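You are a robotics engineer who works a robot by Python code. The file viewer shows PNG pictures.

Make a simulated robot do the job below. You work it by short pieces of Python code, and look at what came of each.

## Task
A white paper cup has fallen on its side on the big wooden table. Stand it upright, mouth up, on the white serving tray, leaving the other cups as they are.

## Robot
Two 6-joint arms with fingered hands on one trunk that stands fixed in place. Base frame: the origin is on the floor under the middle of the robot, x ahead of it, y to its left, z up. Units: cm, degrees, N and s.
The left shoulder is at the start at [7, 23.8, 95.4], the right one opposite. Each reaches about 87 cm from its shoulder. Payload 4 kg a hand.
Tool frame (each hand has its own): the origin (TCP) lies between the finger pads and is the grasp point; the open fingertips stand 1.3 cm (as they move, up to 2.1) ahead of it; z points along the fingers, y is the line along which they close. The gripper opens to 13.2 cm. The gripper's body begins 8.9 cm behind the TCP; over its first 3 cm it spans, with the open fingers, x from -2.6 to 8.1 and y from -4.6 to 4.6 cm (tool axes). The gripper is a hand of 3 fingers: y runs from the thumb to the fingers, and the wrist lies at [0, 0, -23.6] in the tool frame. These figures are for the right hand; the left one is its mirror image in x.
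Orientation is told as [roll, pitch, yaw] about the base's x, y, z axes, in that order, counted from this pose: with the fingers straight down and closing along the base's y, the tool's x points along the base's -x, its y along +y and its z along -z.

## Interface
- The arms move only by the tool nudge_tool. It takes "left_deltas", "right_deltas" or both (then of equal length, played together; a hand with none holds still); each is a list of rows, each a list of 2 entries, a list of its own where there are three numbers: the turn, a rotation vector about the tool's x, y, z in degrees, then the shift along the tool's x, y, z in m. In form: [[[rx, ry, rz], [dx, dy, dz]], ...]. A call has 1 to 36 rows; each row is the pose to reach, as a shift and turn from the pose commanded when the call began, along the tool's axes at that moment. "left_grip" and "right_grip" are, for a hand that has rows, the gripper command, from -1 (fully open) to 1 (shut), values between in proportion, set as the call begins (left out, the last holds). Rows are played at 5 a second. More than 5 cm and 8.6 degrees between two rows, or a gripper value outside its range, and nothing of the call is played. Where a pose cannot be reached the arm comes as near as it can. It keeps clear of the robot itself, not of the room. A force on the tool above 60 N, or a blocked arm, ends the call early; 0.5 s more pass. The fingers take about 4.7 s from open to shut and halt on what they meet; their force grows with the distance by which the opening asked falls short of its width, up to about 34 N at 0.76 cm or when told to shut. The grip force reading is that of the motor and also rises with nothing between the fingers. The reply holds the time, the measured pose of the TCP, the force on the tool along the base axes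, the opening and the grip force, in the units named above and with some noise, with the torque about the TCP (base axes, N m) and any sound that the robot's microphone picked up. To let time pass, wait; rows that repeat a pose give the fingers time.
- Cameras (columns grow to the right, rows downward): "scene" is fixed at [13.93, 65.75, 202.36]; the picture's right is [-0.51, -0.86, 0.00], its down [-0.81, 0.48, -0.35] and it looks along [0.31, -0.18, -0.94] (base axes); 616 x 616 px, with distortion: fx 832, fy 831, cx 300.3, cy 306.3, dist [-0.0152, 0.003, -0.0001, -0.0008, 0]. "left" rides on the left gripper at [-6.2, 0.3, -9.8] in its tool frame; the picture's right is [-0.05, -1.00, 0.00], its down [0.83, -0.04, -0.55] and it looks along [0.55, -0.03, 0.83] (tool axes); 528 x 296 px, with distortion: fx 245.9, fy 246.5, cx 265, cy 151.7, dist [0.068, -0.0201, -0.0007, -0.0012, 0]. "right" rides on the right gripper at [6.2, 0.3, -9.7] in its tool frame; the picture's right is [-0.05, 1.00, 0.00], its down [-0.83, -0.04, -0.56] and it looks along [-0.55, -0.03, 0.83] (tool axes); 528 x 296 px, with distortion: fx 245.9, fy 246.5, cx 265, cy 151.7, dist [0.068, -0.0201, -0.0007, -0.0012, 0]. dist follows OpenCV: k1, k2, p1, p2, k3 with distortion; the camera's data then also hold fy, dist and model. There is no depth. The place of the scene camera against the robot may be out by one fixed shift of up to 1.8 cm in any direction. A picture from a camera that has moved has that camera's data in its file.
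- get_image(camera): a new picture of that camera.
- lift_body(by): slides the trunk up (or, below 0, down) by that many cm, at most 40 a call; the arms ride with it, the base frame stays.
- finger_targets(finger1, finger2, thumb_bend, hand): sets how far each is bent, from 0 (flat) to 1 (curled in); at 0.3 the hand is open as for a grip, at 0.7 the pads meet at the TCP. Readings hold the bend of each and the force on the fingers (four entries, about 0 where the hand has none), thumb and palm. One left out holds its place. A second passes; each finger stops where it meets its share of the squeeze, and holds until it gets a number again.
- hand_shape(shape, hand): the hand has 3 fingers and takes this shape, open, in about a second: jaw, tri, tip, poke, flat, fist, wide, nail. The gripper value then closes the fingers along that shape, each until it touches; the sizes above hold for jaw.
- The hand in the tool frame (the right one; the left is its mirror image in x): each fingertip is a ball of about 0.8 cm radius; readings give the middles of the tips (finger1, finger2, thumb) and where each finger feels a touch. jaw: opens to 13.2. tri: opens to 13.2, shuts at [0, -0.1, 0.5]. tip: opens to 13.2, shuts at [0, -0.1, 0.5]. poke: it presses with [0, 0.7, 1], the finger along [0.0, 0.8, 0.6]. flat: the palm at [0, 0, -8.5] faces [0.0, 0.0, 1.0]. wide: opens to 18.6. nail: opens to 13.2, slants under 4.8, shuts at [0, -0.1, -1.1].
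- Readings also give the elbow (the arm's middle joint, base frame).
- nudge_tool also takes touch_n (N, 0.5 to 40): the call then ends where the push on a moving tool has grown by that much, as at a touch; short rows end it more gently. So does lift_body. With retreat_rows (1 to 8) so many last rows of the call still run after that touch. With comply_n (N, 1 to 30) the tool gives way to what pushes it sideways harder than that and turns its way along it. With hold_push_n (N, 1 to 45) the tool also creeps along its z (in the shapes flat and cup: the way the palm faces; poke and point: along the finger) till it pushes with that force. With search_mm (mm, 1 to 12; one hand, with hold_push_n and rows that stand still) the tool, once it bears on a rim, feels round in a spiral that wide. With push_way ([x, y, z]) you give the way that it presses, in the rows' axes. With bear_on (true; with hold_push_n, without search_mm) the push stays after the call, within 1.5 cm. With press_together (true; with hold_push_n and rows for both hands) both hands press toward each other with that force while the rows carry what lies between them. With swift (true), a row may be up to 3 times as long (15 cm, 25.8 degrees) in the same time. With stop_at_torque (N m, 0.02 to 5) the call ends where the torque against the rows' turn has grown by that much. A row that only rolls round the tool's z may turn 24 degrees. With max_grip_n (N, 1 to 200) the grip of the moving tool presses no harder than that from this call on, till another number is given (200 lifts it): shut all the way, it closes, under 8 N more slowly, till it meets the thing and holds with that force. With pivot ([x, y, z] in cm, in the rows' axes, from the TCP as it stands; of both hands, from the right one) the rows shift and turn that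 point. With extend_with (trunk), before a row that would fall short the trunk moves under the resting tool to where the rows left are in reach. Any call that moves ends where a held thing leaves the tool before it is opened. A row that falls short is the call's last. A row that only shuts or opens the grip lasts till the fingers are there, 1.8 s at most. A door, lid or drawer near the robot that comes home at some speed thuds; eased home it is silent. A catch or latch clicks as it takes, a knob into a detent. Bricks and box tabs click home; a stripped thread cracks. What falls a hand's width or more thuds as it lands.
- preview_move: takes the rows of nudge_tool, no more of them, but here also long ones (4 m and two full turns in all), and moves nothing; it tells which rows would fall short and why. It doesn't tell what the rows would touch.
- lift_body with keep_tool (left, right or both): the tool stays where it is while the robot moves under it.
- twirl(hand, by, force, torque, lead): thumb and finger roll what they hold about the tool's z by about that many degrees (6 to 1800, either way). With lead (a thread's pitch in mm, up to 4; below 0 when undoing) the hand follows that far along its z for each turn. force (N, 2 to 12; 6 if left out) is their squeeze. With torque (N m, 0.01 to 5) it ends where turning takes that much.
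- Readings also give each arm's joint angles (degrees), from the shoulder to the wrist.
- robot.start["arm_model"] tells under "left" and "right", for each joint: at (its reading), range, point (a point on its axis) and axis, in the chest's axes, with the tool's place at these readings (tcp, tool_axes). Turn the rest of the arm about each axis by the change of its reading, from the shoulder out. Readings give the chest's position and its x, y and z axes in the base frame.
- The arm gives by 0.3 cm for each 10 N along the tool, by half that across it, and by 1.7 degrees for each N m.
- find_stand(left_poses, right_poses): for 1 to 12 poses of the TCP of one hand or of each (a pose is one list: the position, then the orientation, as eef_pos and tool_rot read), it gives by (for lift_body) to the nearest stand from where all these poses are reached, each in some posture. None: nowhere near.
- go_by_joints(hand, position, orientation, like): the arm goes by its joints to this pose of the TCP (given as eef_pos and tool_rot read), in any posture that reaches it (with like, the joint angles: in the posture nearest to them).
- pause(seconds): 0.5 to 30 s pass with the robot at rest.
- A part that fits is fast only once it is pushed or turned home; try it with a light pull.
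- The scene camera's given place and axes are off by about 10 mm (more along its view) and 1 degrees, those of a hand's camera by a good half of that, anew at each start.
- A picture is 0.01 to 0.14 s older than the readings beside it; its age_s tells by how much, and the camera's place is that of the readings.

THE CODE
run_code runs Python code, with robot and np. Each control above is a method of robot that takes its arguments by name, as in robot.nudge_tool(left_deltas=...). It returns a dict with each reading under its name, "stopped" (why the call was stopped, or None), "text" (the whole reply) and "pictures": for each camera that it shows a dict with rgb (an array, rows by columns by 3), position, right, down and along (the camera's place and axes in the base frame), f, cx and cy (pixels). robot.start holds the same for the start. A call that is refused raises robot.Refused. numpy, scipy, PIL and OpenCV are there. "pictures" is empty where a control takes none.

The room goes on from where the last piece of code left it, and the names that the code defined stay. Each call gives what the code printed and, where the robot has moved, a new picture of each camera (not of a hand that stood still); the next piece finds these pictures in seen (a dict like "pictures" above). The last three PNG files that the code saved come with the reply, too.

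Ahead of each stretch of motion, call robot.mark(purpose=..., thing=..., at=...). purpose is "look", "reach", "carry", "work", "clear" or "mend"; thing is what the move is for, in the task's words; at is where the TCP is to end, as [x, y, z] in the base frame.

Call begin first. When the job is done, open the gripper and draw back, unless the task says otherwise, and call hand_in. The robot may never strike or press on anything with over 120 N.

Request:
begin()

```text
The code runs in /workdir/runs/start0.
clock: 0.0
left_eef_pos: [35.0, 43.17, 98.9]
left_tool_rot: [-0.1, 0.1, 0.0]
left_contact_force: [-0.4, -0.2, -0.3]
left_moment: [-0.01, -0.01, -0.02]
left_opening: 13.17
left_gripper_force: 0.0
left_shape: jaw
left_bend: [0.3, 0.3, 0.3]
left_finger forces: [0.1, 0.1, 0.0, 0.0, 0.0, 0.0]
left_fingertips: [[-1.11, 7.44, 0.55], [1.13, 7.46, 0.38], [0.01, -7.54, 0.38]]
left_joint angles: [15.9, 134.1, 0.0, 104.9, -44.0, 95.3, -79.3]
left_elbow: [3.53, 46.71, 117.65]
right_eef_pos: [62.17, 0.69, 93.09]
right_tool_rot: [-0.1, 0.1, 0.1]
right_contact_force: [0.3, -0.4, -0.1]
right_moment: [0.01, 0.03, 0.0]
right_opening: 13.19
right_gripper_force: 0.1
right_shape: jaw
right_bend: [0.3, 0.3, 0.3]
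right_finger forces: [0.0, 0.1, 0.1, 0.1, 0.0, 0.0]
right_fingertips: [[1.2, 7.42, 0.53], [-1.2, 7.42, 0.54], [0.04, -7.48, 0.41]]
right_joint angles: [107.2, -22.5, 0.0, 8.0, 7.1, -113.7, -65.6]
right_elbow: [34.29, -11.39, 107.04]
trunk travel left (down, up): [-39.9, 54.1]
chest position: [0.24, 0.13, 95.4]
chest axes: [[1.0, 0.0, -0.0024], [0.0, 1.0, -0.0015], [0.0024, 0.0015, 1.0]]
at 0 s; pictures: scene, right, left
```

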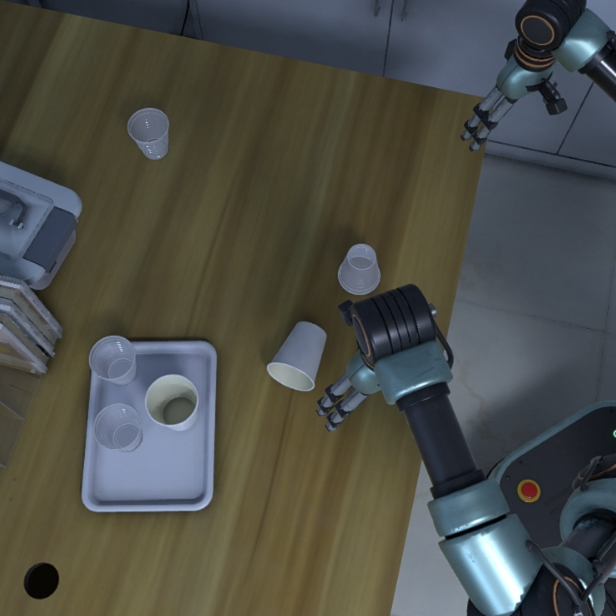

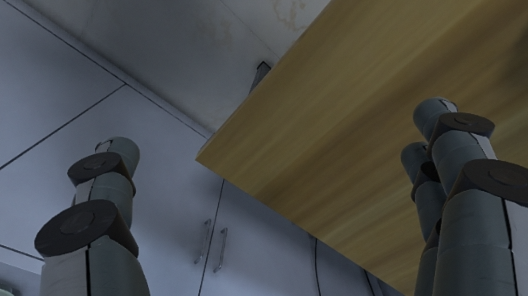

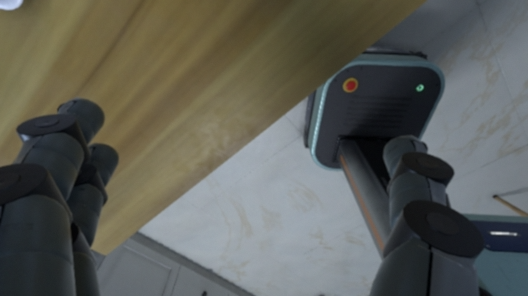

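```python
import numpy as np, cv2, json
from PIL import Image
s=robot.start
print(s.keys())
for k,v in s['pictures'].items():
    print(k,{a:b for a,b in v.items() if a!='rgb'})
print(s['arm_model'])
p=robot.get_image(camera='scene')
print(p.keys())
im=p['pictures']['scene']['rgb']
Image.fromarray(im[220:460,220:460]).resize((960,960),Image.BICUBIC).save('a.png')
Image.fromarray(im[300:540,40:280]).resize((960,960),Image.BICUBIC).save('b.png')
Image.fromarray(im).resize((1232,1232),Image.BICUBIC).save('c.png')
```

```text
dict_keys(['stopped', 'text', 'clock', 'left_eef_pos', 'left_tool_rot', 'left_contact_force', 'left_moment', 'left_opening', 'left_gripper_force', 'left_shape', 'left_bend', 'left_finger forces', 'left_fingertips', 'left_joint angles', 'left_elbow', 'right_eef_pos', 'right_tool_rot', 'right_contact_force', 'right_moment', 'right_opening', 'right_gripper_force', 'right_shape', 'right_bend', 'right_finger forces', 'right_fingertips', 'right_joint angles', 'right_elbow', 'trunk travel left (down, up)', 'chest position', 'chest axes', 'pictures', 'arm_model'])
scene {'position': array([ 13.93,  65.75, 202.36]), 'right': array([-0.5084, -0.8611,  0.    ]), 'down': array([-0.8051,  0.4753, -0.3547]), 'along': array([ 0.3055, -0.1803, -0.935 ]), 'f': 832.0, 'cx': 300.3, 'cy': 306.3, 'fy': 831.0, 'dist': array([-0.0152,  0.003 , -0.0001, -0.0008,  0.    ]), 'model': 'radial', 'age_s': 0.066}
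right {'position': array([ 55.99,   1.17, 102.9 ]), 'right': array([ 5.290e-02,  9.986e-01, -9.000e-04]), 'down': array([ 0.8307, -0.0435,  0.555 ]), 'along': array([ 0.5542, -0.0303, -0.8319]), 'f': 245.9, 'cx': 265.0, 'cy': 151.7, 'fy': 246.5, 'dist': array([ 0.068 , -0.0201, -0.0007, -0.0012,  0.    ]), 'model': 'radial', 'age_s': 0.02}
left {'position': array([ 41.35,  43.57, 108.69]), 'right': array([ 5.150e-02, -9.987e-01,  4.000e-04]), 'down': array([-0.8308, -0.0426,  0.5549]), 'along': array([-0.5542, -0.0289, -0.8319]), 'f': 245.9, 'cx': 265.0, 'cy': 151.7, 'fy': 246.5, 'dist': array([ 0.068 , -0.0201, -0.0007, -0.0012,  0.    ]), 'model': 'radial', 'age_s': 0.044}
{'left': {'at': [15.91, 134.06, 0.0, 104.88, -43.99, 95.27, -79.33], 'range': [[-66.0, 170.0], [-23.0, 147.0], [0.0, 0.0], [2.0, 144.0], [-164.0, 164.0], [-115.0, 115.0], [-172.0, 172.0]], 'point': [[6.77, 16.64, 0.09], [6.77, 23.62, 0.1], [4.92, 30.52, 6.53], [3.48, 46.62, 22.38], [13.54, 46.83, 25.49], [34.52, 42.87, 27.53], [34.54, 42.88, 22.03]], 'axis': [[0.0, -1.0, -0.0015], [0.961, -0.0004, 0.2765], [0.0, 0.0, 0.0], [0.1987, 0.6965, -0.6895], [-0.9782, 0.1847, -0.0953], [0.1853, 0.9827, 0.0026], [-0.0039, -0.0019, 1.0]], 'slides': [False, False, False, False, False, False, False], 'tcp': [34.61, 42.92, 3.9], 'tool_axes': [[-1.0, 0.0001, -0.0039], [0.0001, 1.0, 0.0019], [0.0039, 0.0019, -1.0]]}, 'right': {'at': [107.16, -22.5, 0.0, 7.98, 7.08, -113.68, -65.55], 'range': [[-66.0, 170.0], [-23.0, 147.0], [0.0, 0.0], [2.0, 144.0], [-164.0, 164.0], [-115.0, 115.0], [-172.0, 172.0]], 'point': [[6.77, -16.93, 0.03], [6.77, -23.91, 0.02], [15.25, -20.24, 2.67], [34.15, -11.66, 11.71], [43.8, -7.68, 13.08], [61.66, 0.44, 21.78], [61.67, 0.45, 16.28]], 'axis': [[0.0, -1.0, -0.0015], [0.2974, 0.0014, -0.9548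], [0.0, 0.0, 0.0], [0.3653, -0.9241, 0.1124], [0.8322, 0.3783, 0.4053], [0.4139, -0.9103, -0.0002], [0.0035, 0.0018, -1.0]], 'slides': [False, False, False, False, False, False, False], 'tcp': [61.74, 0.48, -1.86], 'tool_axes': [[-1.0, -0.0001, -0.0035], [-0.0001, 1.0, 0.0018], [0.0035, 0.0018, -1.0]]}}
dict_keys(['stopped', 'text', 'taken', 'pictures'])
at 0 s; pictures: a.png, b.png, c.png
```

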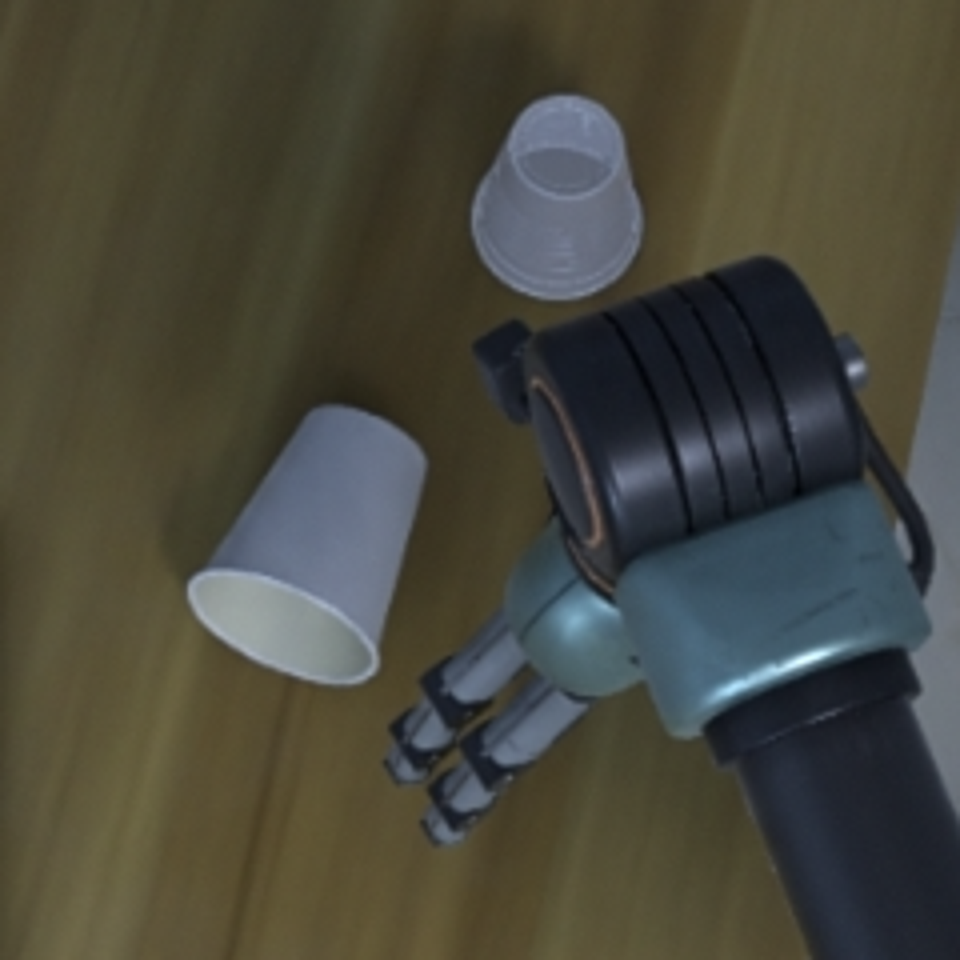

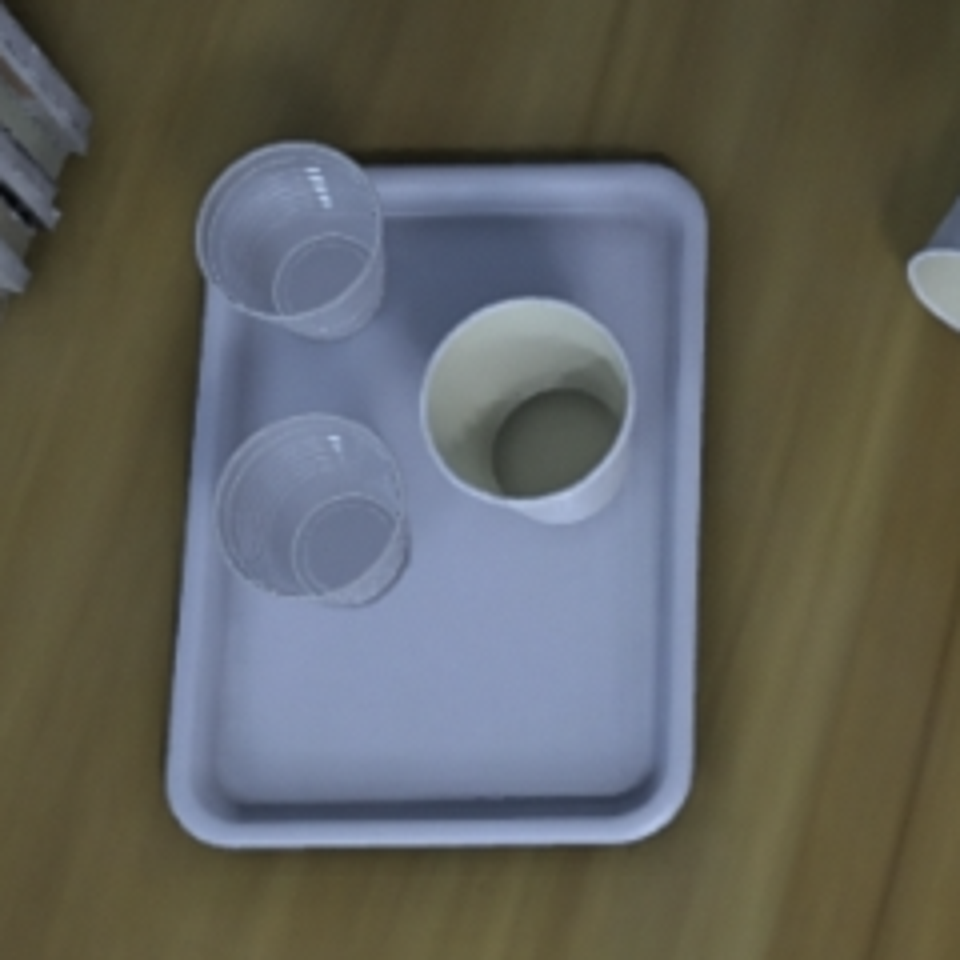

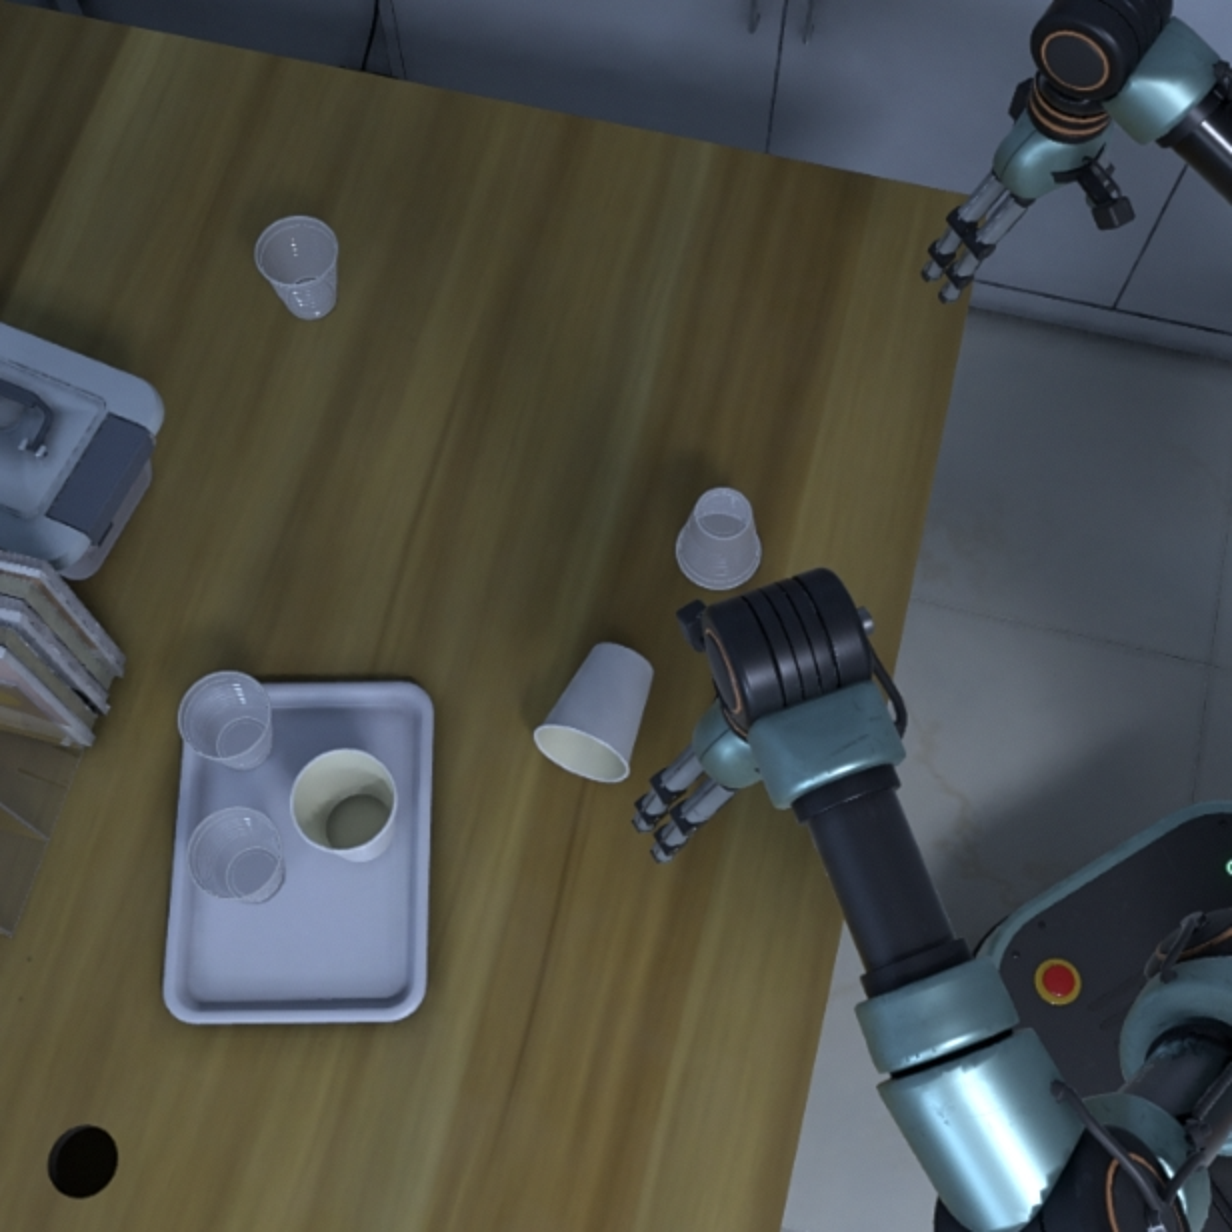

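```python
from scipy.spatial.transform import Rotation as Rot, Slerp
from scipy.optimize import least_squares
def Kd(c): return np.array([[c['f'],0,c['cx']],[0,c['fy'],c['cy']],[0,0,1.]]), np.array(c['dist'],float)
def Rc(c):
    R=np.array([c['right'],c['down'],c['along']],float).T
    u,_,v=np.linalg.svd(R); return u@v
def ray(c,uv):
    K,d=Kd(c); n=cv2.undistortPoints(np.array([[uv]],float),K,d)[0,0]
    r=Rc(c)@np.array([n[0],n[1],1]); return np.array(c['position'],float), r/np.linalg.norm(r)
def onz(c,uv,z):
    o,r=ray(c,uv); return o+r*(z-o[2])/r[2]
def proj(c,P):
    K,d=Kd(c); P=np.atleast_2d(np.array(P,float)); Q=(P-c['position'])@Rc(c)
    return cv2.projectPoints(Q,np.zeros(3),np.zeros(3),K,d)[0][:,0]
def tri(rs):
    A=np.zeros((3,3));b=np.zeros(3)
    for o,r in rs:
        M=np.eye(3)-np.outer(r,r);A+=M;b+=M@o
    P=np.linalg.solve(A,b); return P,[np.linalg.norm(np.cross(P-o,r)) for o,r in rs]
np.set_printoptions(precision=2,suppress=True,linewidth=160)
def avgimg(cam,n=6):
    ps=[robot.get_image(camera=cam)['pictures'][cam] for i in range(n)]
    c=dict(ps[0]); c['rgb']=np.mean([q['rgb'] for q in ps],0).round().astype(np.uint8); return c
S0=avgimg('scene');R0=avgimg('right');L0=avgimg('left')
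def crop(c,x0,y0,x1,y1,k,name,gain=1):
    im=np.clip(c['rgb'][y0:y1,x0:x1].astype(float)*gain,0,255).astype(np.uint8)
    Image.fromarray(im).resize(((x1-x0)*k,(y1-y0)*k),Image.BICUBIC).save(name)
crop(S0,440,60,540,160,10,'a.png',1.6)
crop(R0,160,110,260,210,10,'b.png',1.5)
crop(L0,0,0,528,296,2,'c.png',1.3)
print(tri([ray(S0,(488,97)),ray(R0,(196,159))]))
for z in (70,72,74,76,78):
    print(z,[onz(S0,q,z) for q in [(485,148),(451,320),(421,465),(391,614)]],[onz(L0,q,z) for q in [(426,0),(306,96),(137,231)]],onz(R0,(331,0),z))
```

```text
(array([72.29, -7.57, 78.32]), [np.float64(0.7371411599742833), np.float64(0.7371411599742883)])
70 [array([66.73, -4.84, 70.  ]), array([42.07, 19.52, 70.  ]), array([24.18, 37.43, 70.  ]), array([ 7.85, 53.58, 70.  ])] [array([40.35, 22.43, 70.  ]), array([26.83, 36.08, 70.  ]), array([-8.2 , 70.98, 70.  ])] [57.96  8.45 70.  ]
72 [array([65.94, -3.77, 72.  ]), array([41.64, 20.22, 72.  ]), array([24.03, 37.86, 72.  ]), array([ 7.94, 53.76, 72.  ])] [array([40.4 , 23.52, 72.  ]), array([27.58, 36.47, 72.  ]), array([-5.64, 69.56, 72.  ])] [57.84  8.01 72.  ]
74 [array([65.14, -2.71, 74.  ]), array([41.22, 20.92, 74.  ]), array([23.87, 38.29, 74.  ]), array([ 8.03, 53.95, 74.  ])] [array([40.45, 24.61, 74.  ]), array([28.33, 36.86, 74.  ]), array([-3.08, 68.14, 74.  ])] [57.72  7.56 74.  ]
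76 [array([64.34, -1.64, 76.  ]), array([40.79, 21.62, 76.  ]), array([23.72, 38.72, 76.  ]), array([ 8.12, 54.13, 76.  ])] [array([40.51, 25.71, 76.  ]), array([29.08, 37.24, 76.  ]), array([-0.52, 66.73, 76.  ])] [57.6   7.12 76.  ]
78 [array([63.54, -0.57, 78.  ]), array([40.37, 22.32, 78.  ]), array([23.56, 39.14, 78.  ]), array([ 8.22, 54.31, 78.  ])] [array([40.56, 26.8 , 78.  ]), array([29.84, 37.63, 78.  ]), array([ 2.04, 65.31, 78.  ])] [57.48  6.68 78.  ]
at 0 s; pictures: a.png, b.png, c.png
```

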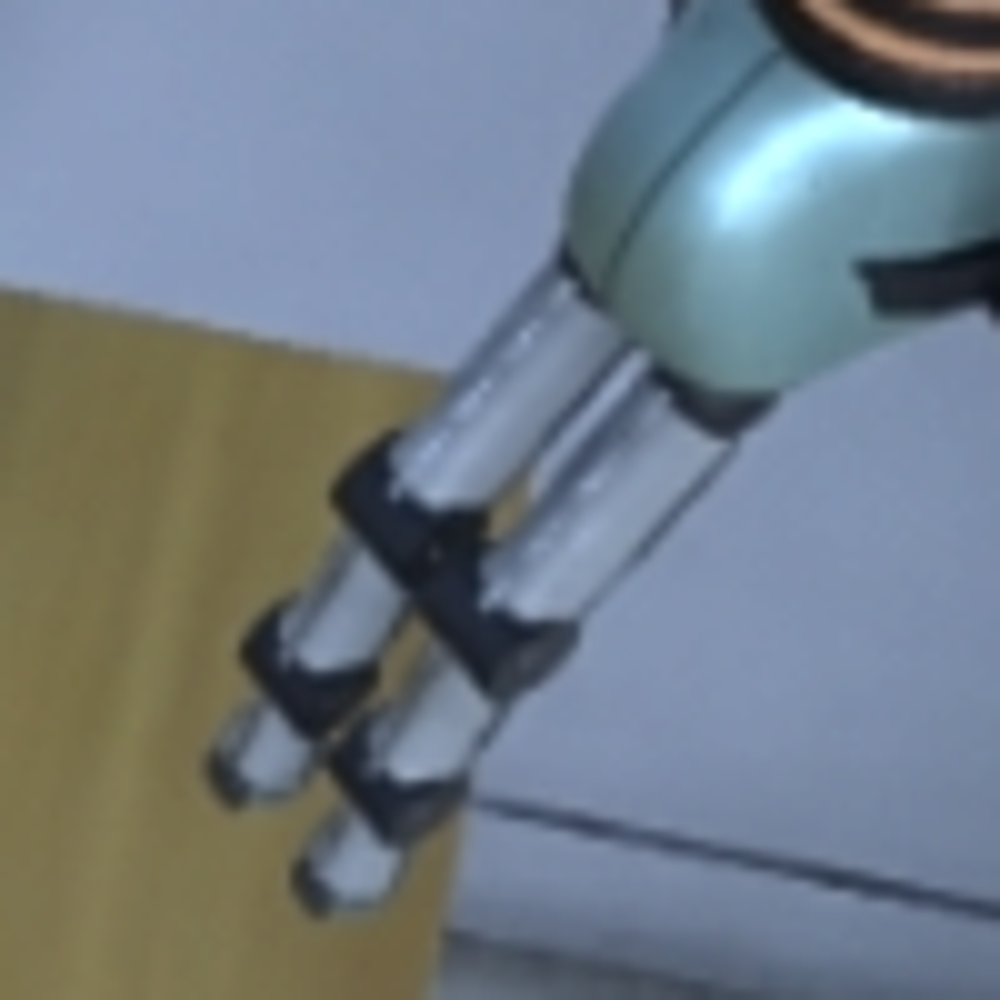

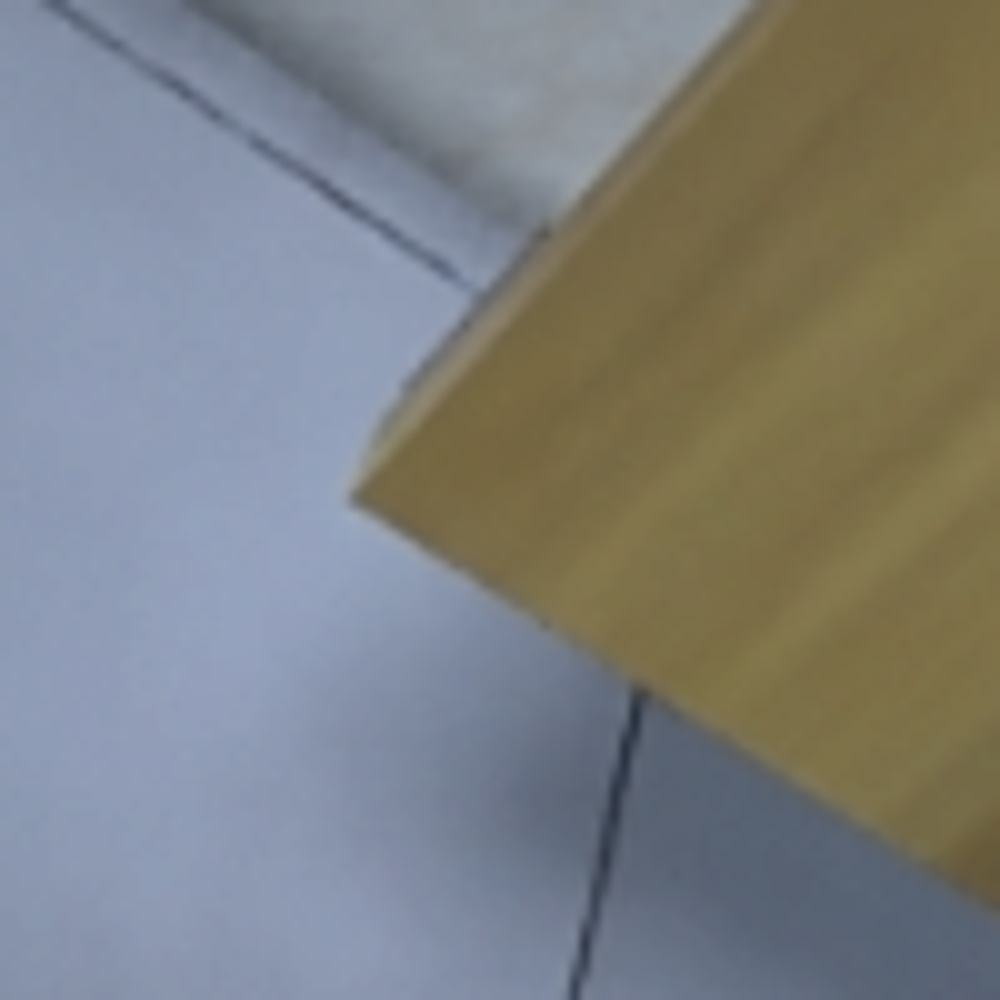

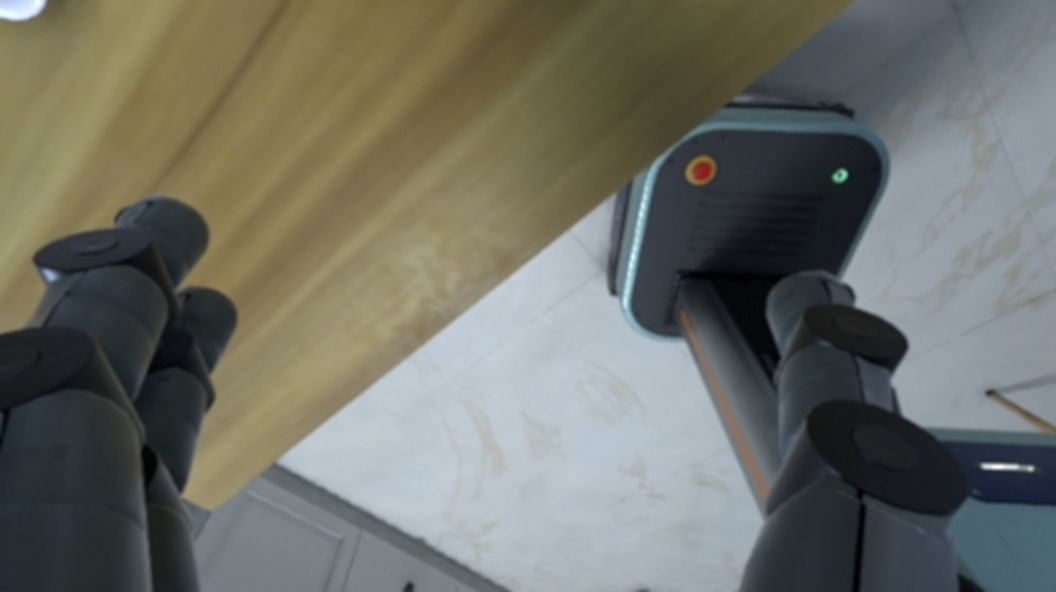

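```python
R_ref=np.diag([-1.,1,-1])
def Rtool(rpy): return Rot.from_euler('xyz',rpy,degrees=True).as_matrix()@R_ref
def rpy_of(R): return Rot.from_matrix(R@R_ref.T).as_euler('xyz',degrees=True)
for h in ('left','right'):
    R=Rtool(s[h+'_tool_rot']);P=np.array(s[h+'_eef_pos'])+np.array(s[h+'_fingertips'])@R.T
    print(h,P,proj(S0,P))
    c=L0 if h=='left' else R0
    print(proj(c,P))
crop(S0,300,370,380,450,12,'a.png',1.6)
# edge points by colour
def wood(c):
    a=c['rgb'].astype(float); return a[...,0]-a[...,2]
def edgepts(c,p0,p1,n=20,w=6):
    from scipy.ndimage import map_coordinates
    W=wood(c); p0=np.array(p0,float);p1=np.array(p1,float);d=(p1-p0)/np.linalg.norm(p1-p0);nn=np.array([-d[1],d[0]]);out=[]
    for t in np.linspace(0,1,n):
        q=p0+(p1-p0)*t; ss=np.linspace(-w,w,w*8+1);pp=q+ss[:,None]*nn
        v=map_coordinates(W,[pp[:,1],pp[:,0]],order=1)
        m=(v[:8].mean()+v[-8:].mean())/2;i=np.where(np.diff(np.sign(v-m))!=0)[0]
        if len(i): out.append(pp[i[len(i)//2]])
    return np.array(out)
eS1=np.vstack([edgepts(S0,(483,156),(453,310)),edgepts(S0,(420,472),(392,608))])
eS2=edgepts(S0,(10,4),(475,95))
eR1=edgepts(R0,(326,5),(280,60),10);eR2=edgepts(R0,(202,164),(395,287))
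eL1=np.vstack([edgepts(L0,(420,5),(385,35),5),edgepts(L0,(300,101),(140,229))])
for z in (72,74,76,78):
    o=[]
    for c,e in ((S0,eS1),(R0,eR1),(L0,eL1),(S0,eS2),(R0,eR2)):
        P=np.array([onz(c,q,z) for q in e]);k=np.polyfit(P[:,0],P[:,1],1)
        o.append((round(np.degrees(np.arctan(k[0])),2),round(np.polyval(k,20 if c is L0 else 65 if e is eR1 or e is eS1 else 85),2))+((round(np.polyval(k,20),2),) if e is eS1 else ()))
    print(z,[tuple(float(x) for x in a) for a in o])
```

```text
left [[36.11 50.61 98.34]
 [33.87 50.63 98.51]
 [34.99 35.63 98.53]] [[314.04 398.48]
 [322.95 412.94]
 [416.56 348.66]]
[[101.75 113.74]
 [114.07 157.01]
 [421.34 151.35]]
right [[60.96  8.11 92.55]
 [63.36  8.11 92.53]
 [62.14 -6.79 92.69]] [[468.   134.98]
 [459.09 123.52]
 [541.84  87.58]]
[[427.6  108.1 ]
 [412.02 152.94]
 [106.79 147.31]]
72 [(-44.85, -2.79, 41.98), (-44.75, 0.95), (-45.22, 43.95), (45.79, 0.26), (45.28, -3.22)]
74 [(-44.85, -2.52, 42.25), (-44.75, 0.39), (-45.22, 45.1), (45.79, 2.39), (45.28, -1.04)]
76 [(-44.85, -2.24, 42.53), (-44.75, -0.17), (-45.22, 46.26), (45.79, 4.51), (45.28, 1.14)]
78 [(-44.85, -1.97, 42.8), (-44.75, -0.74), (-45.22, 47.41), (45.79, 6.64), (45.28, 3.32)]
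at 0 s; pictures: a.png
```

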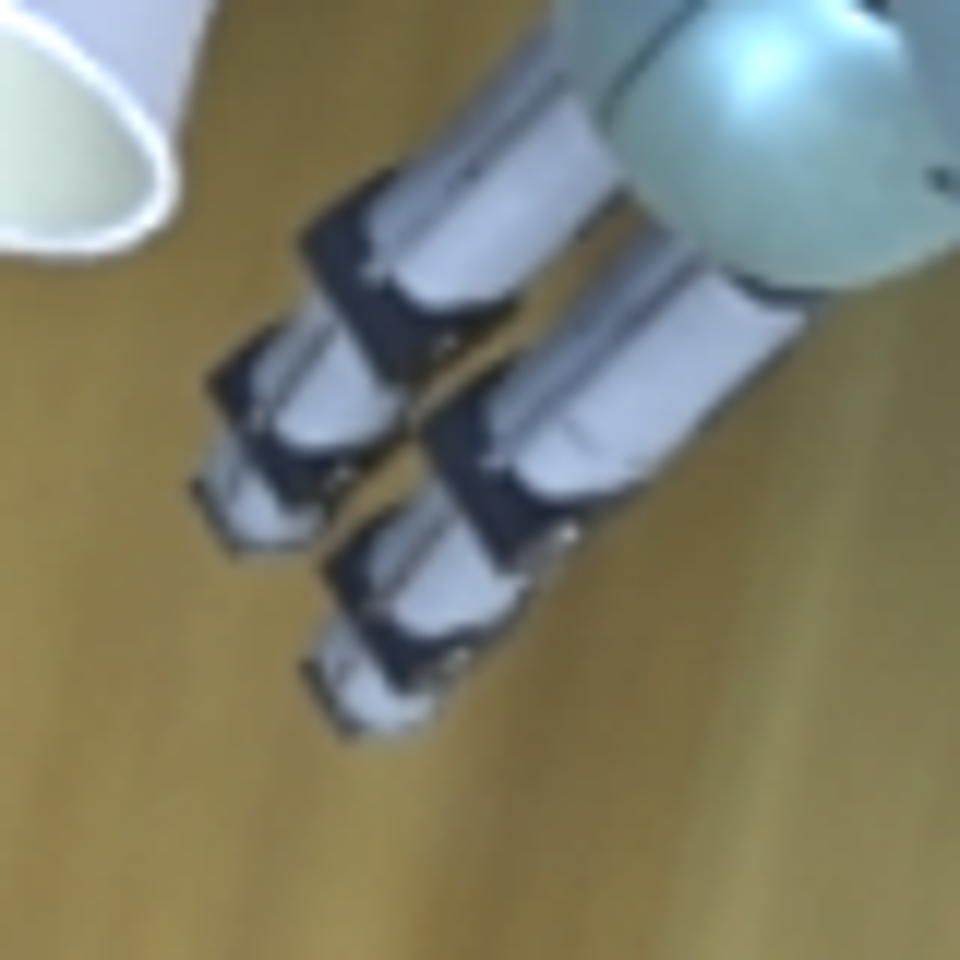

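```python
def adj(c,p):
    d=dict(c);R=Rc(c);R2=R@Rot.from_rotvec(np.radians(p[3:6])).as_matrix()
    d['position']=np.array(c['position'])+R@np.array(p[:3]);d['right'],d['down'],d['along']=R2.T;return d
tipsL=np.array(s['left_eef_pos'])+np.array([[-1.2,7.43,.5],[1.2,7.43,.5],[0,-7.5,.4]])@Rtool(s['left_tool_rot']).T
tipsR=np.array(s['right_eef_pos'])+np.array([[1.2,7.43,.5],[-1.2,7.43,.5],[0,-7.5,.4]])@Rtool(s['right_tool_rot']).T
def res(x):
    S=adj(S0,x[0:6]);L=adj(L0,x[6:12]);R=adj(R0,x[12:18]);z,a,d1,d2=x[18:22]
    n1=np.array([np.cos(a),np.sin(a)]);n2=np.array([np.sin(a),-np.cos(a)])
    r=list(x[0:3]/1.1)+list(x[3:6]/0.6)+list(x[6:9]/0.35)+list(x[9:12]/0.4)+list(x[12:15]/0.35)+list(x[15:18]/0.4)
    r+=list((proj(S,tipsL[:2])-[[322.5,409.7],[331.7,425]]).ravel()/1.0)
    r+=list((proj(S,tipsR[:2])-[[475,146],[466.5,135.3]]).ravel()/1.0)
    for c,e,n,d in ((S,eS1,n1,d1),(R,eR1,n1,d1),(L,eL1,n1,d1),(S,eS2,n2,d2),(R,eR2,n2,d2)):
        P=np.array([onz(c,q,z) for q in e[::2]]);r+=list((P[:,:2]@n-d)/0.4)
    r+=[tri([ray(S,(528.5,490.5)),ray(L,(350.5,85))])[1][0]/0.3]
    return np.array(r)
x0=np.r_[np.zeros(18),75,np.pi/4,45,57]
f=least_squares(res,x0);print(f.x,f.cost, np.sqrt(np.diag(np.linalg.inv(f.jac.T@f.jac))))
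XS,XL,XR=f.x[:6],f.x[6:12],f.x[12:18];zt=f.x[18];S=adj(S0,XS)
crop(S0,255,310,345,400,11,'a.png',1.4)
crop(S0,130,360,220,450,11,'b.png',1.4)
crop(L0,0,70,528,230,3,'c.png',1.8)
```

```text
[ 0.17 -0.44 -0.44  0.6  -0.66  0.24  0.17  0.1  -0.02 -0.13  0.31 -0.12 -0.05 -0.16 -0.01  0.1  -0.02  0.03 74.39  0.79 45.81 60.48] 2.8575976503765954 [0.51 0.66 0.54 0.32 0.26 0.18 0.32 0.32 0.35 0.37 0.31 0.29 0.28 0.28 0.34 0.35 0.37 0.31 1.09 0.   0.2  0.91]
at 0 s; pictures: a.png, b.png, c.png
```

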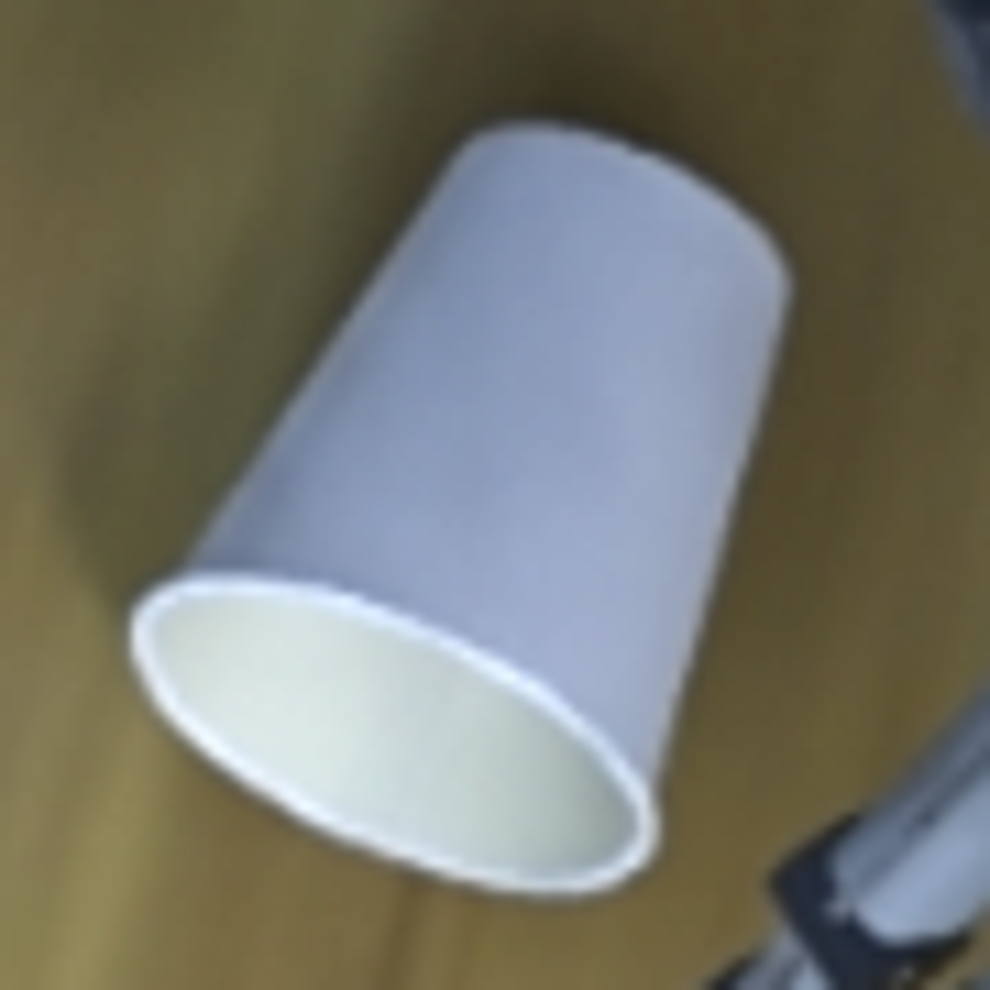

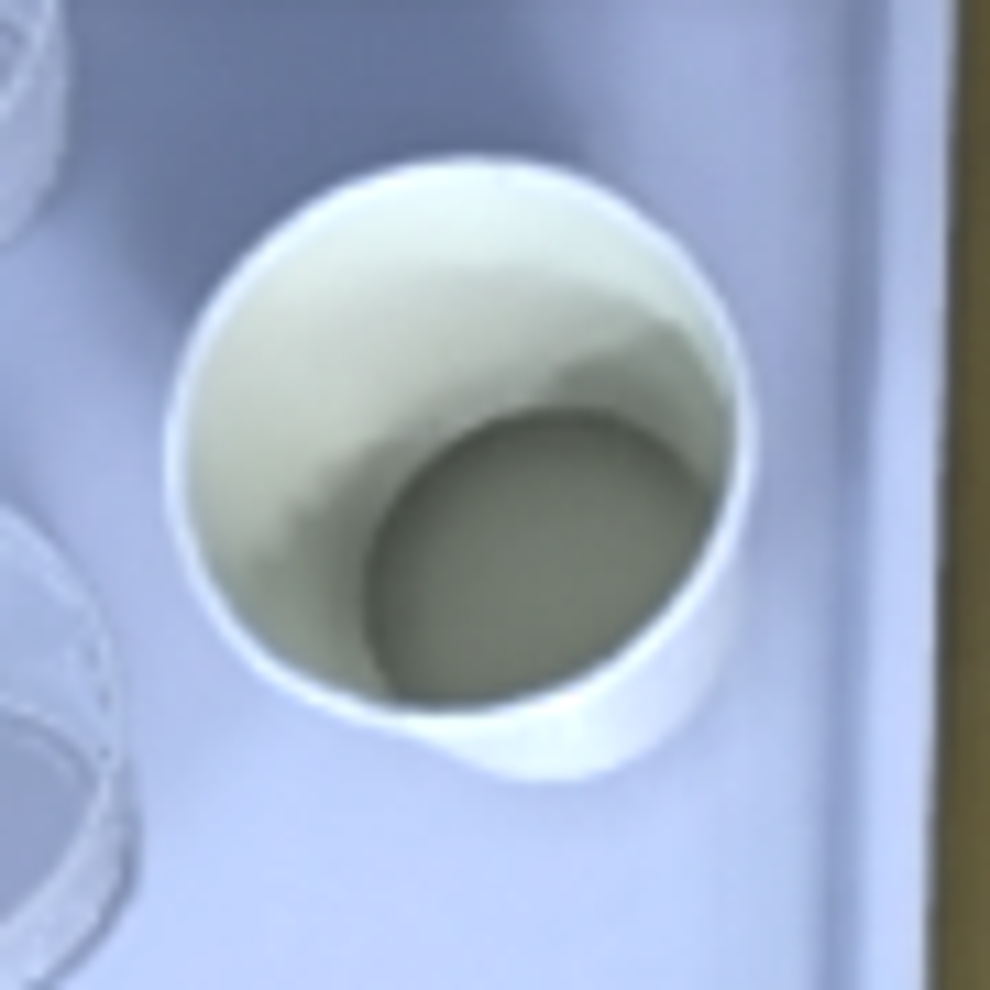

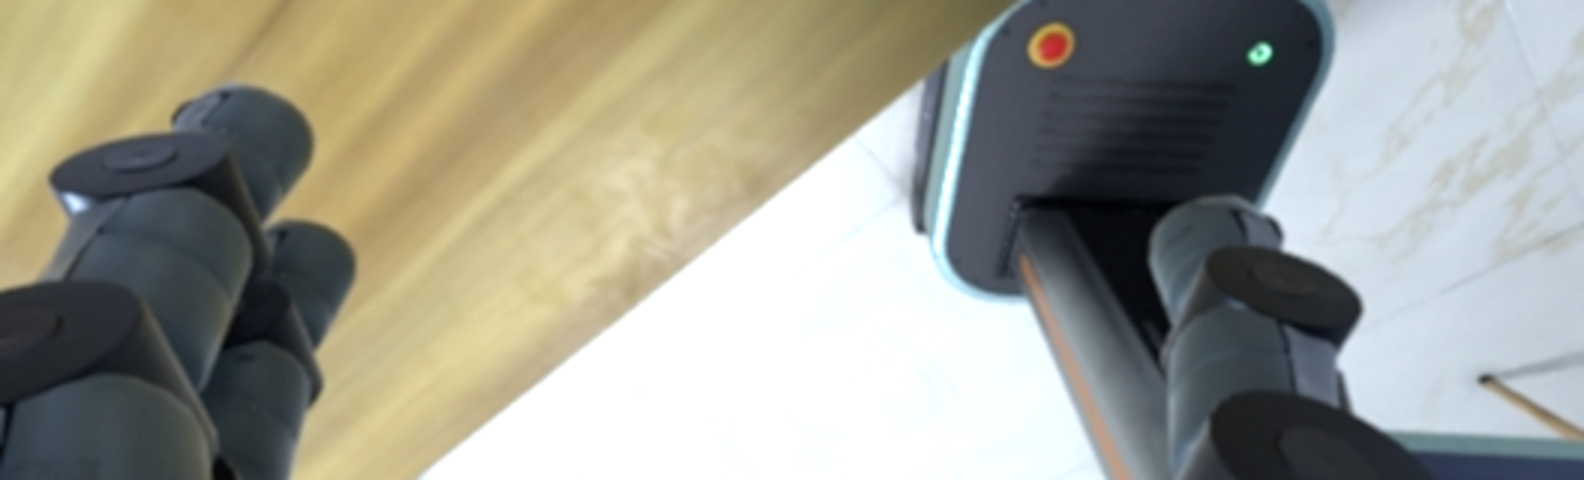

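```python
def cp(pts,x0,y0,k): return (np.array(pts,float)+.5)/k-.5+[x0,y0]
tL=[cp([(240,85),(280,98),(308,125),(313,150),(305,172)],0,70,3),cp([(300,221),(335,232),(354,258),(353,285)],0,70,3),cp([(1205,197),(1170,212),(1150,240),(1152,268)],0,70,3)]
crop(R0,60,80,480,200,4,'c.png',1.8)
def ballres(c,P,pts,rad):
    return [np.linalg.norm(np.cross(P-ray(c,q)[0],ray(c,q)[1]))-rad for q in pts]
def res2(x):
    r=list(res(x[:22]));L=adj(L0,x[6:12])
    for P,pts in zip(tipsL,tL): r+=list(np.array(ballres(L,P,pts,x[22]))/0.12)
    r.append((x[22]-.85)/.1)
    return np.array(r)
f=least_squares(res2,np.r_[f.x[:22],.8]);print(f.x,f.cost, np.sqrt(np.diag(np.linalg.inv(f.jac.T@f.jac))),f.fun[-14:])
XS,XL,XR=f.x[:6],f.x[6:12],f.x[12:18];zt=f.x[18];S=adj(S0,XS);Xall=f.x.copy()
rimS=cp([(130,635),(160,588),(240,573),(350,592),(450,630),(550,688),(620,755),(660,830),(630,880),(550,897),(450,882),(350,848),(250,790),(170,715)],255,310,11)
botS=cp([(470,137),(530,120),(600,132),(680,165),(750,215),(790,275)],255,310,11)
sideS=cp([(440,180),(330,355),(215,530),(780,350),(725,550),(665,740)],255,310,11)
def circ(C,a,r,n=240):
    a=a/np.linalg.norm(a);u=np.cross(a,[.01,.02,1] if abs(a[2])<.9 else [1,0,0]);u/=np.linalg.norm(u);v=np.cross(a,u);t=np.linspace(0,2*np.pi,n,endpoint=False)
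    return C+r*(np.cos(t)[:,None]*u+np.sin(t)[:,None]*v)
def pd(poly,pts):
    A=poly;B=np.roll(poly,-1,0);D=B-A;out=[]
    cen=poly.mean(0)
    for q in pts:
        t=np.clip(((q-A)*D).sum(1)/((D*D).sum(1)+1e-12),0,1);N=A+t[:,None]*D;d=np.linalg.norm(q-N,axis=1);i=d.argmin()
        n=np.array([D[i,1],-D[i,0]]);n*=np.sign(n@(N[i]-cen))
        out.append(d[i]*np.sign((q-N[i])@n))
    return np.array(out)
from scipy.spatial import ConvexHull
def lying(p,z):
    x,y,az,H,r0,r1=p;al=np.arctan((r1-r0)/H);a=np.array([np.cos(az)*np.cos(al),np.sin(az)*np.cos(al),np.sin(al)])
    B=np.array([x,y,z+r0*np.cos(al)]);return B,a,H,r0,r1
def cupres(c,B,a,H,r0,r1,rim,bot,side):
    pr=proj(c,circ(B+a*H,a,r1));pb=proj(c,circ(B,a,r0));pw=proj(c,circ(B+a*H,a,r1-.2));al=np.vstack([pb,pw]);hull=al[ConvexHull(al).vertices]
    return np.r_[pd(pr,rim),pd(pb,bot),pd(hull,side)]
g=least_squares(lambda p:cupres(S,*lying(p,zt),rimS,botS,sideS),[47,42,2.5,9,2.6,4]);print(g.x,g.fun,np.degrees(g.x[2]));B,a,H,r0,r1=lying(g.x,zt);print(B,a,B+a*H)
rimU=cp([(165,460),(210,300),(330,190),(480,154),(620,195),(720,290),(758,420),(715,580),(590,690),(440,727),(300,695),(200,590)],130,360,11)
botU=cp([(480,767),(560,783),(640,757),(700,700)],130,360,11)
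u=least_squares(lambda p:cupres(S,np.array([p[0],p[1],zt+.3]),np.array([0,0,1.]),p[2],r0,p[3],rimU,botU,[]),[50,65,9,4]);print(u.x,u.fun)
print('tray',[onz(S,q,zt+1.8) for q in [(93,341),(217,341),(213,511),(81,512)]])
print('tray floor',[onz(S,q,zt+.3) for q in [(204,499),(93,501)]])
print('clear cups',onz(S,(127.5,437.5),zt+.3),onz(S,(122,372),zt+.3),onz(S,(359.5,275),zt),onz(S,(155,148),zt))
print('free',onz(S,(165,470),zt+.3),onz(S,(150,475),zt+.3))
```

```text
[-0.01 -0.22 -0.25  0.71 -0.56  0.22  0.78 -0.18 -0.01 -0.11  0.29  0.02 -0.02 -0.12 -0.    0.07 -0.    0.04 74.8   0.79 45.83 60.17  0.83] 5.864946352390085 [0.5  0.65 0.53 0.32 0.25 0.17 0.1  0.11 0.17 0.37 0.31 0.24 0.27 0.27 0.34 0.34 0.37 0.32 0.75 0.   0.19 0.69 0.07] [-0.6  -0.52 -0.11  0.06  0.21 -0.05  0.02 -0.13 -0.15  0.69  0.26  0.15 -0.02 -0.15]
[54.18 40.93  1.98  8.69 -2.07 -6.06] [  0.81  -4.22  -3.54  -0.1    1.93   3.02   2.46   0.34  -2.39   1.3    3.79   5.4    5.71   4.29   6.28   1.3    1.52   2.55   2.51   1.76   0.88  -7.49
 -11.77   1.61  -1.24  -4.65] 113.27898833138254
[54.18 40.93 72.92] [-0.36  0.83 -0.42] [51.06 48.18 69.29]
[51.29 66.82 10.84  3.9 ] [-0.25  0.04  0.14  0.14 -0.13  0.16  0.32  0.4  -0.19 -0.3   0.05 -0.36  1.24  0.22 -0.46 -0.28]
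tray [array([69.33, 73.29, 76.6 ]), array([59.12, 56.14, 76.6 ]), array([35.87, 69.42, 76.6 ]), array([45.76, 86.45, 76.6 ])]
tray floor [array([38.4 , 69.79, 75.1 ]), array([46.7 , 84.43, 75.1 ])]
clear cups [52.8  75.59 75.1 ] [62.83 71.64 75.1 ] [57.84 29.88 74.8 ] [97.64 48.11 74.8 ]
free [45.32 72.87 75.1 ] [45.81 75.2  75.1 ]
at 0 s; pictures: c.png
```

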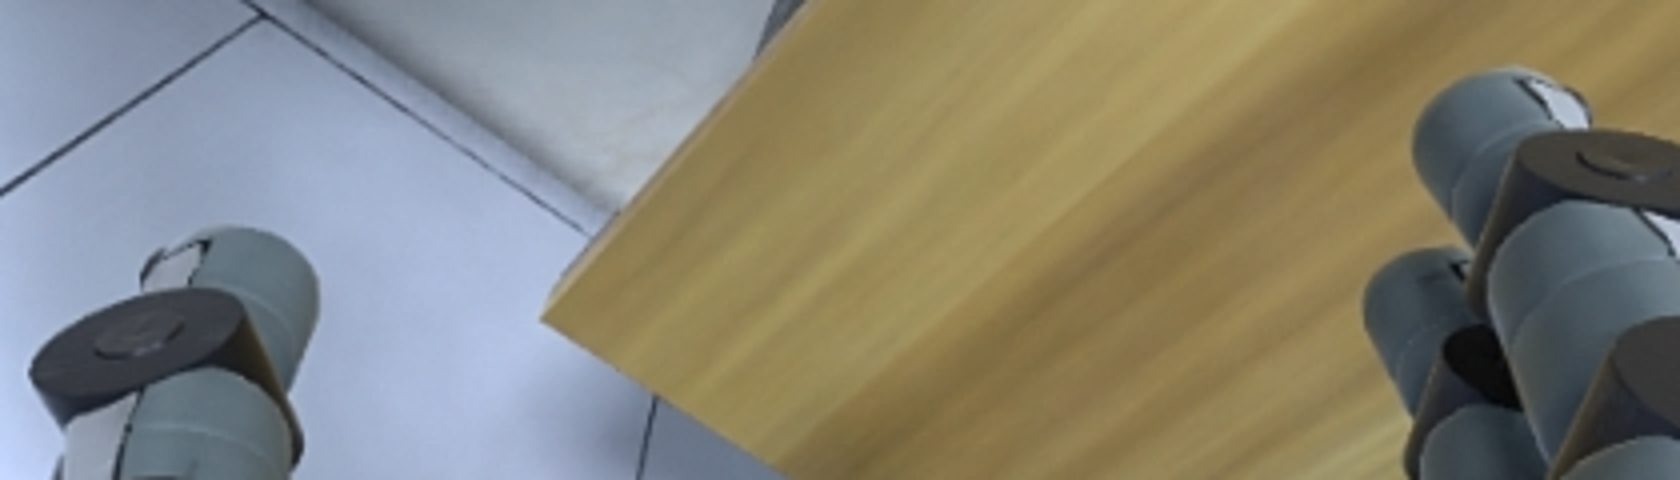

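```python
tR=[cp([(1505,68),(1460,80),(1425,108),(1412,148),(1420,182)],60,80,4),cp([(1430,248),(1388,263),(1363,303),(1370,338)],60,80,4),cp([(240,226),(290,243),(318,285),(315,320)],60,80,4)]
def res3(x):
    r=list(res2(x));R=adj(R0,x[12:18])
    for P,pts in zip(tipsR,tR): r+=list(np.array(ballres(R,P,pts,x[22]))/0.12)
    return np.array(r)
f=least_squares(res3,Xall);print(f.x,f.cost, np.sqrt(np.diag(np.linalg.inv(f.jac.T@f.jac))))
XS,XL,XR=f.x[:6],f.x[6:12],f.x[12:18];zt=f.x[18];S=adj(S0,XS);Xall=f.x.copy()
b0=onz(S,(311,331),zt+2.7);m0=onz(S,(290.5,376.5),zt+3.9);print(b0,m0)
g=least_squares(lambda p:cupres(S,*lying(p,zt),rimS,botS,sideS),[b0[0],b0[1],np.arctan2(*(m0-b0)[[1,0]]),8.5,2.6,4],bounds=([0,0,0,5,1.5,3],[99,99,7,14,4,6]));print(g.x,g.fun,np.degrees(g.x[2]));B,a,H,r0,r1=lying(g.x,zt);print(B,a,B+a*H);G=g.x.copy()
u=least_squares(lambda p:cupres(S,np.array([p[0],p[1],zt+.3]),np.array([0,0,1.]),p[2],r0,p[3],rimU,botU,[]),[50,65,9,4]);print(u.x,u.fun)
print('tray',[onz(S,q,zt+1.8) for q in [(93,341),(217,341),(213,511),(81,512)]])
print('tray floor',[onz(S,q,zt+.3) for q in [(204,499),(93,501)]])
print('clear cups',onz(S,(127.5,437.5),zt+.3),onz(S,(122,372),zt+.3),onz(S,(359.5,275),zt),onz(S,(155,148),zt))
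print('free',onz(S,(165,470),zt+.3),onz(S,(150,475),zt+.3))
```

```text
[-0.14 -0.18 -0.34  0.72 -0.49  0.21  0.78 -0.17  0.03  0.07  0.25  0.   -0.45 -0.24 -0.18  0.16  0.02  0.03 73.99  0.79 45.65 60.87  0.86] 8.16825946026734 [0.48 0.59 0.53 0.28 0.24 0.17 0.1  0.1  0.15 0.35 0.3  0.24 0.11 0.1  0.15 0.33 0.36 0.25 0.6  0.   0.15 0.6  0.06]
[52.82 42.29 76.69] [47.6  49.14 77.89]
[52.91 42.18  2.22  8.93  2.63  4.07] [-0.11  0.1   0.21  0.19  0.18  0.18 -0.17  0.05 -0.01  0.19  0.24  0.38  0.15 -0.3   0.37  0.26  0.01 -0.12 -0.17 -0.1   0.28 -0.34 -0.58  0.27  0.17 -0.61] 127.20995365263457
[52.91 42.18 76.59] [-0.6   0.79  0.16] [47.58 49.2  78.01]
[52.14 66.8   8.91  3.99] [-0.08  0.13  0.13  0.05 -0.3  -0.04  0.14  0.29 -0.19 -0.19  0.23 -0.16 -0.15  0.24  0.08 -0.22]
tray [array([69.66, 73.31, 75.79]), array([59.39, 56.04, 75.79]), array([35.98, 69.43, 75.79]), array([45.94, 86.56, 75.79])]
tray floor [array([38.52, 69.8 , 74.29]), array([46.88, 84.52, 74.29])]
clear cups [53.02 75.63 74.29] [63.11 71.64 74.29] [58.1  29.6  73.99] [98.16 47.95 73.99]
free [45.49 72.89 74.29] [45.98 75.24 74.29]
at 0 s; pictures: none, as the robot has not moved
```

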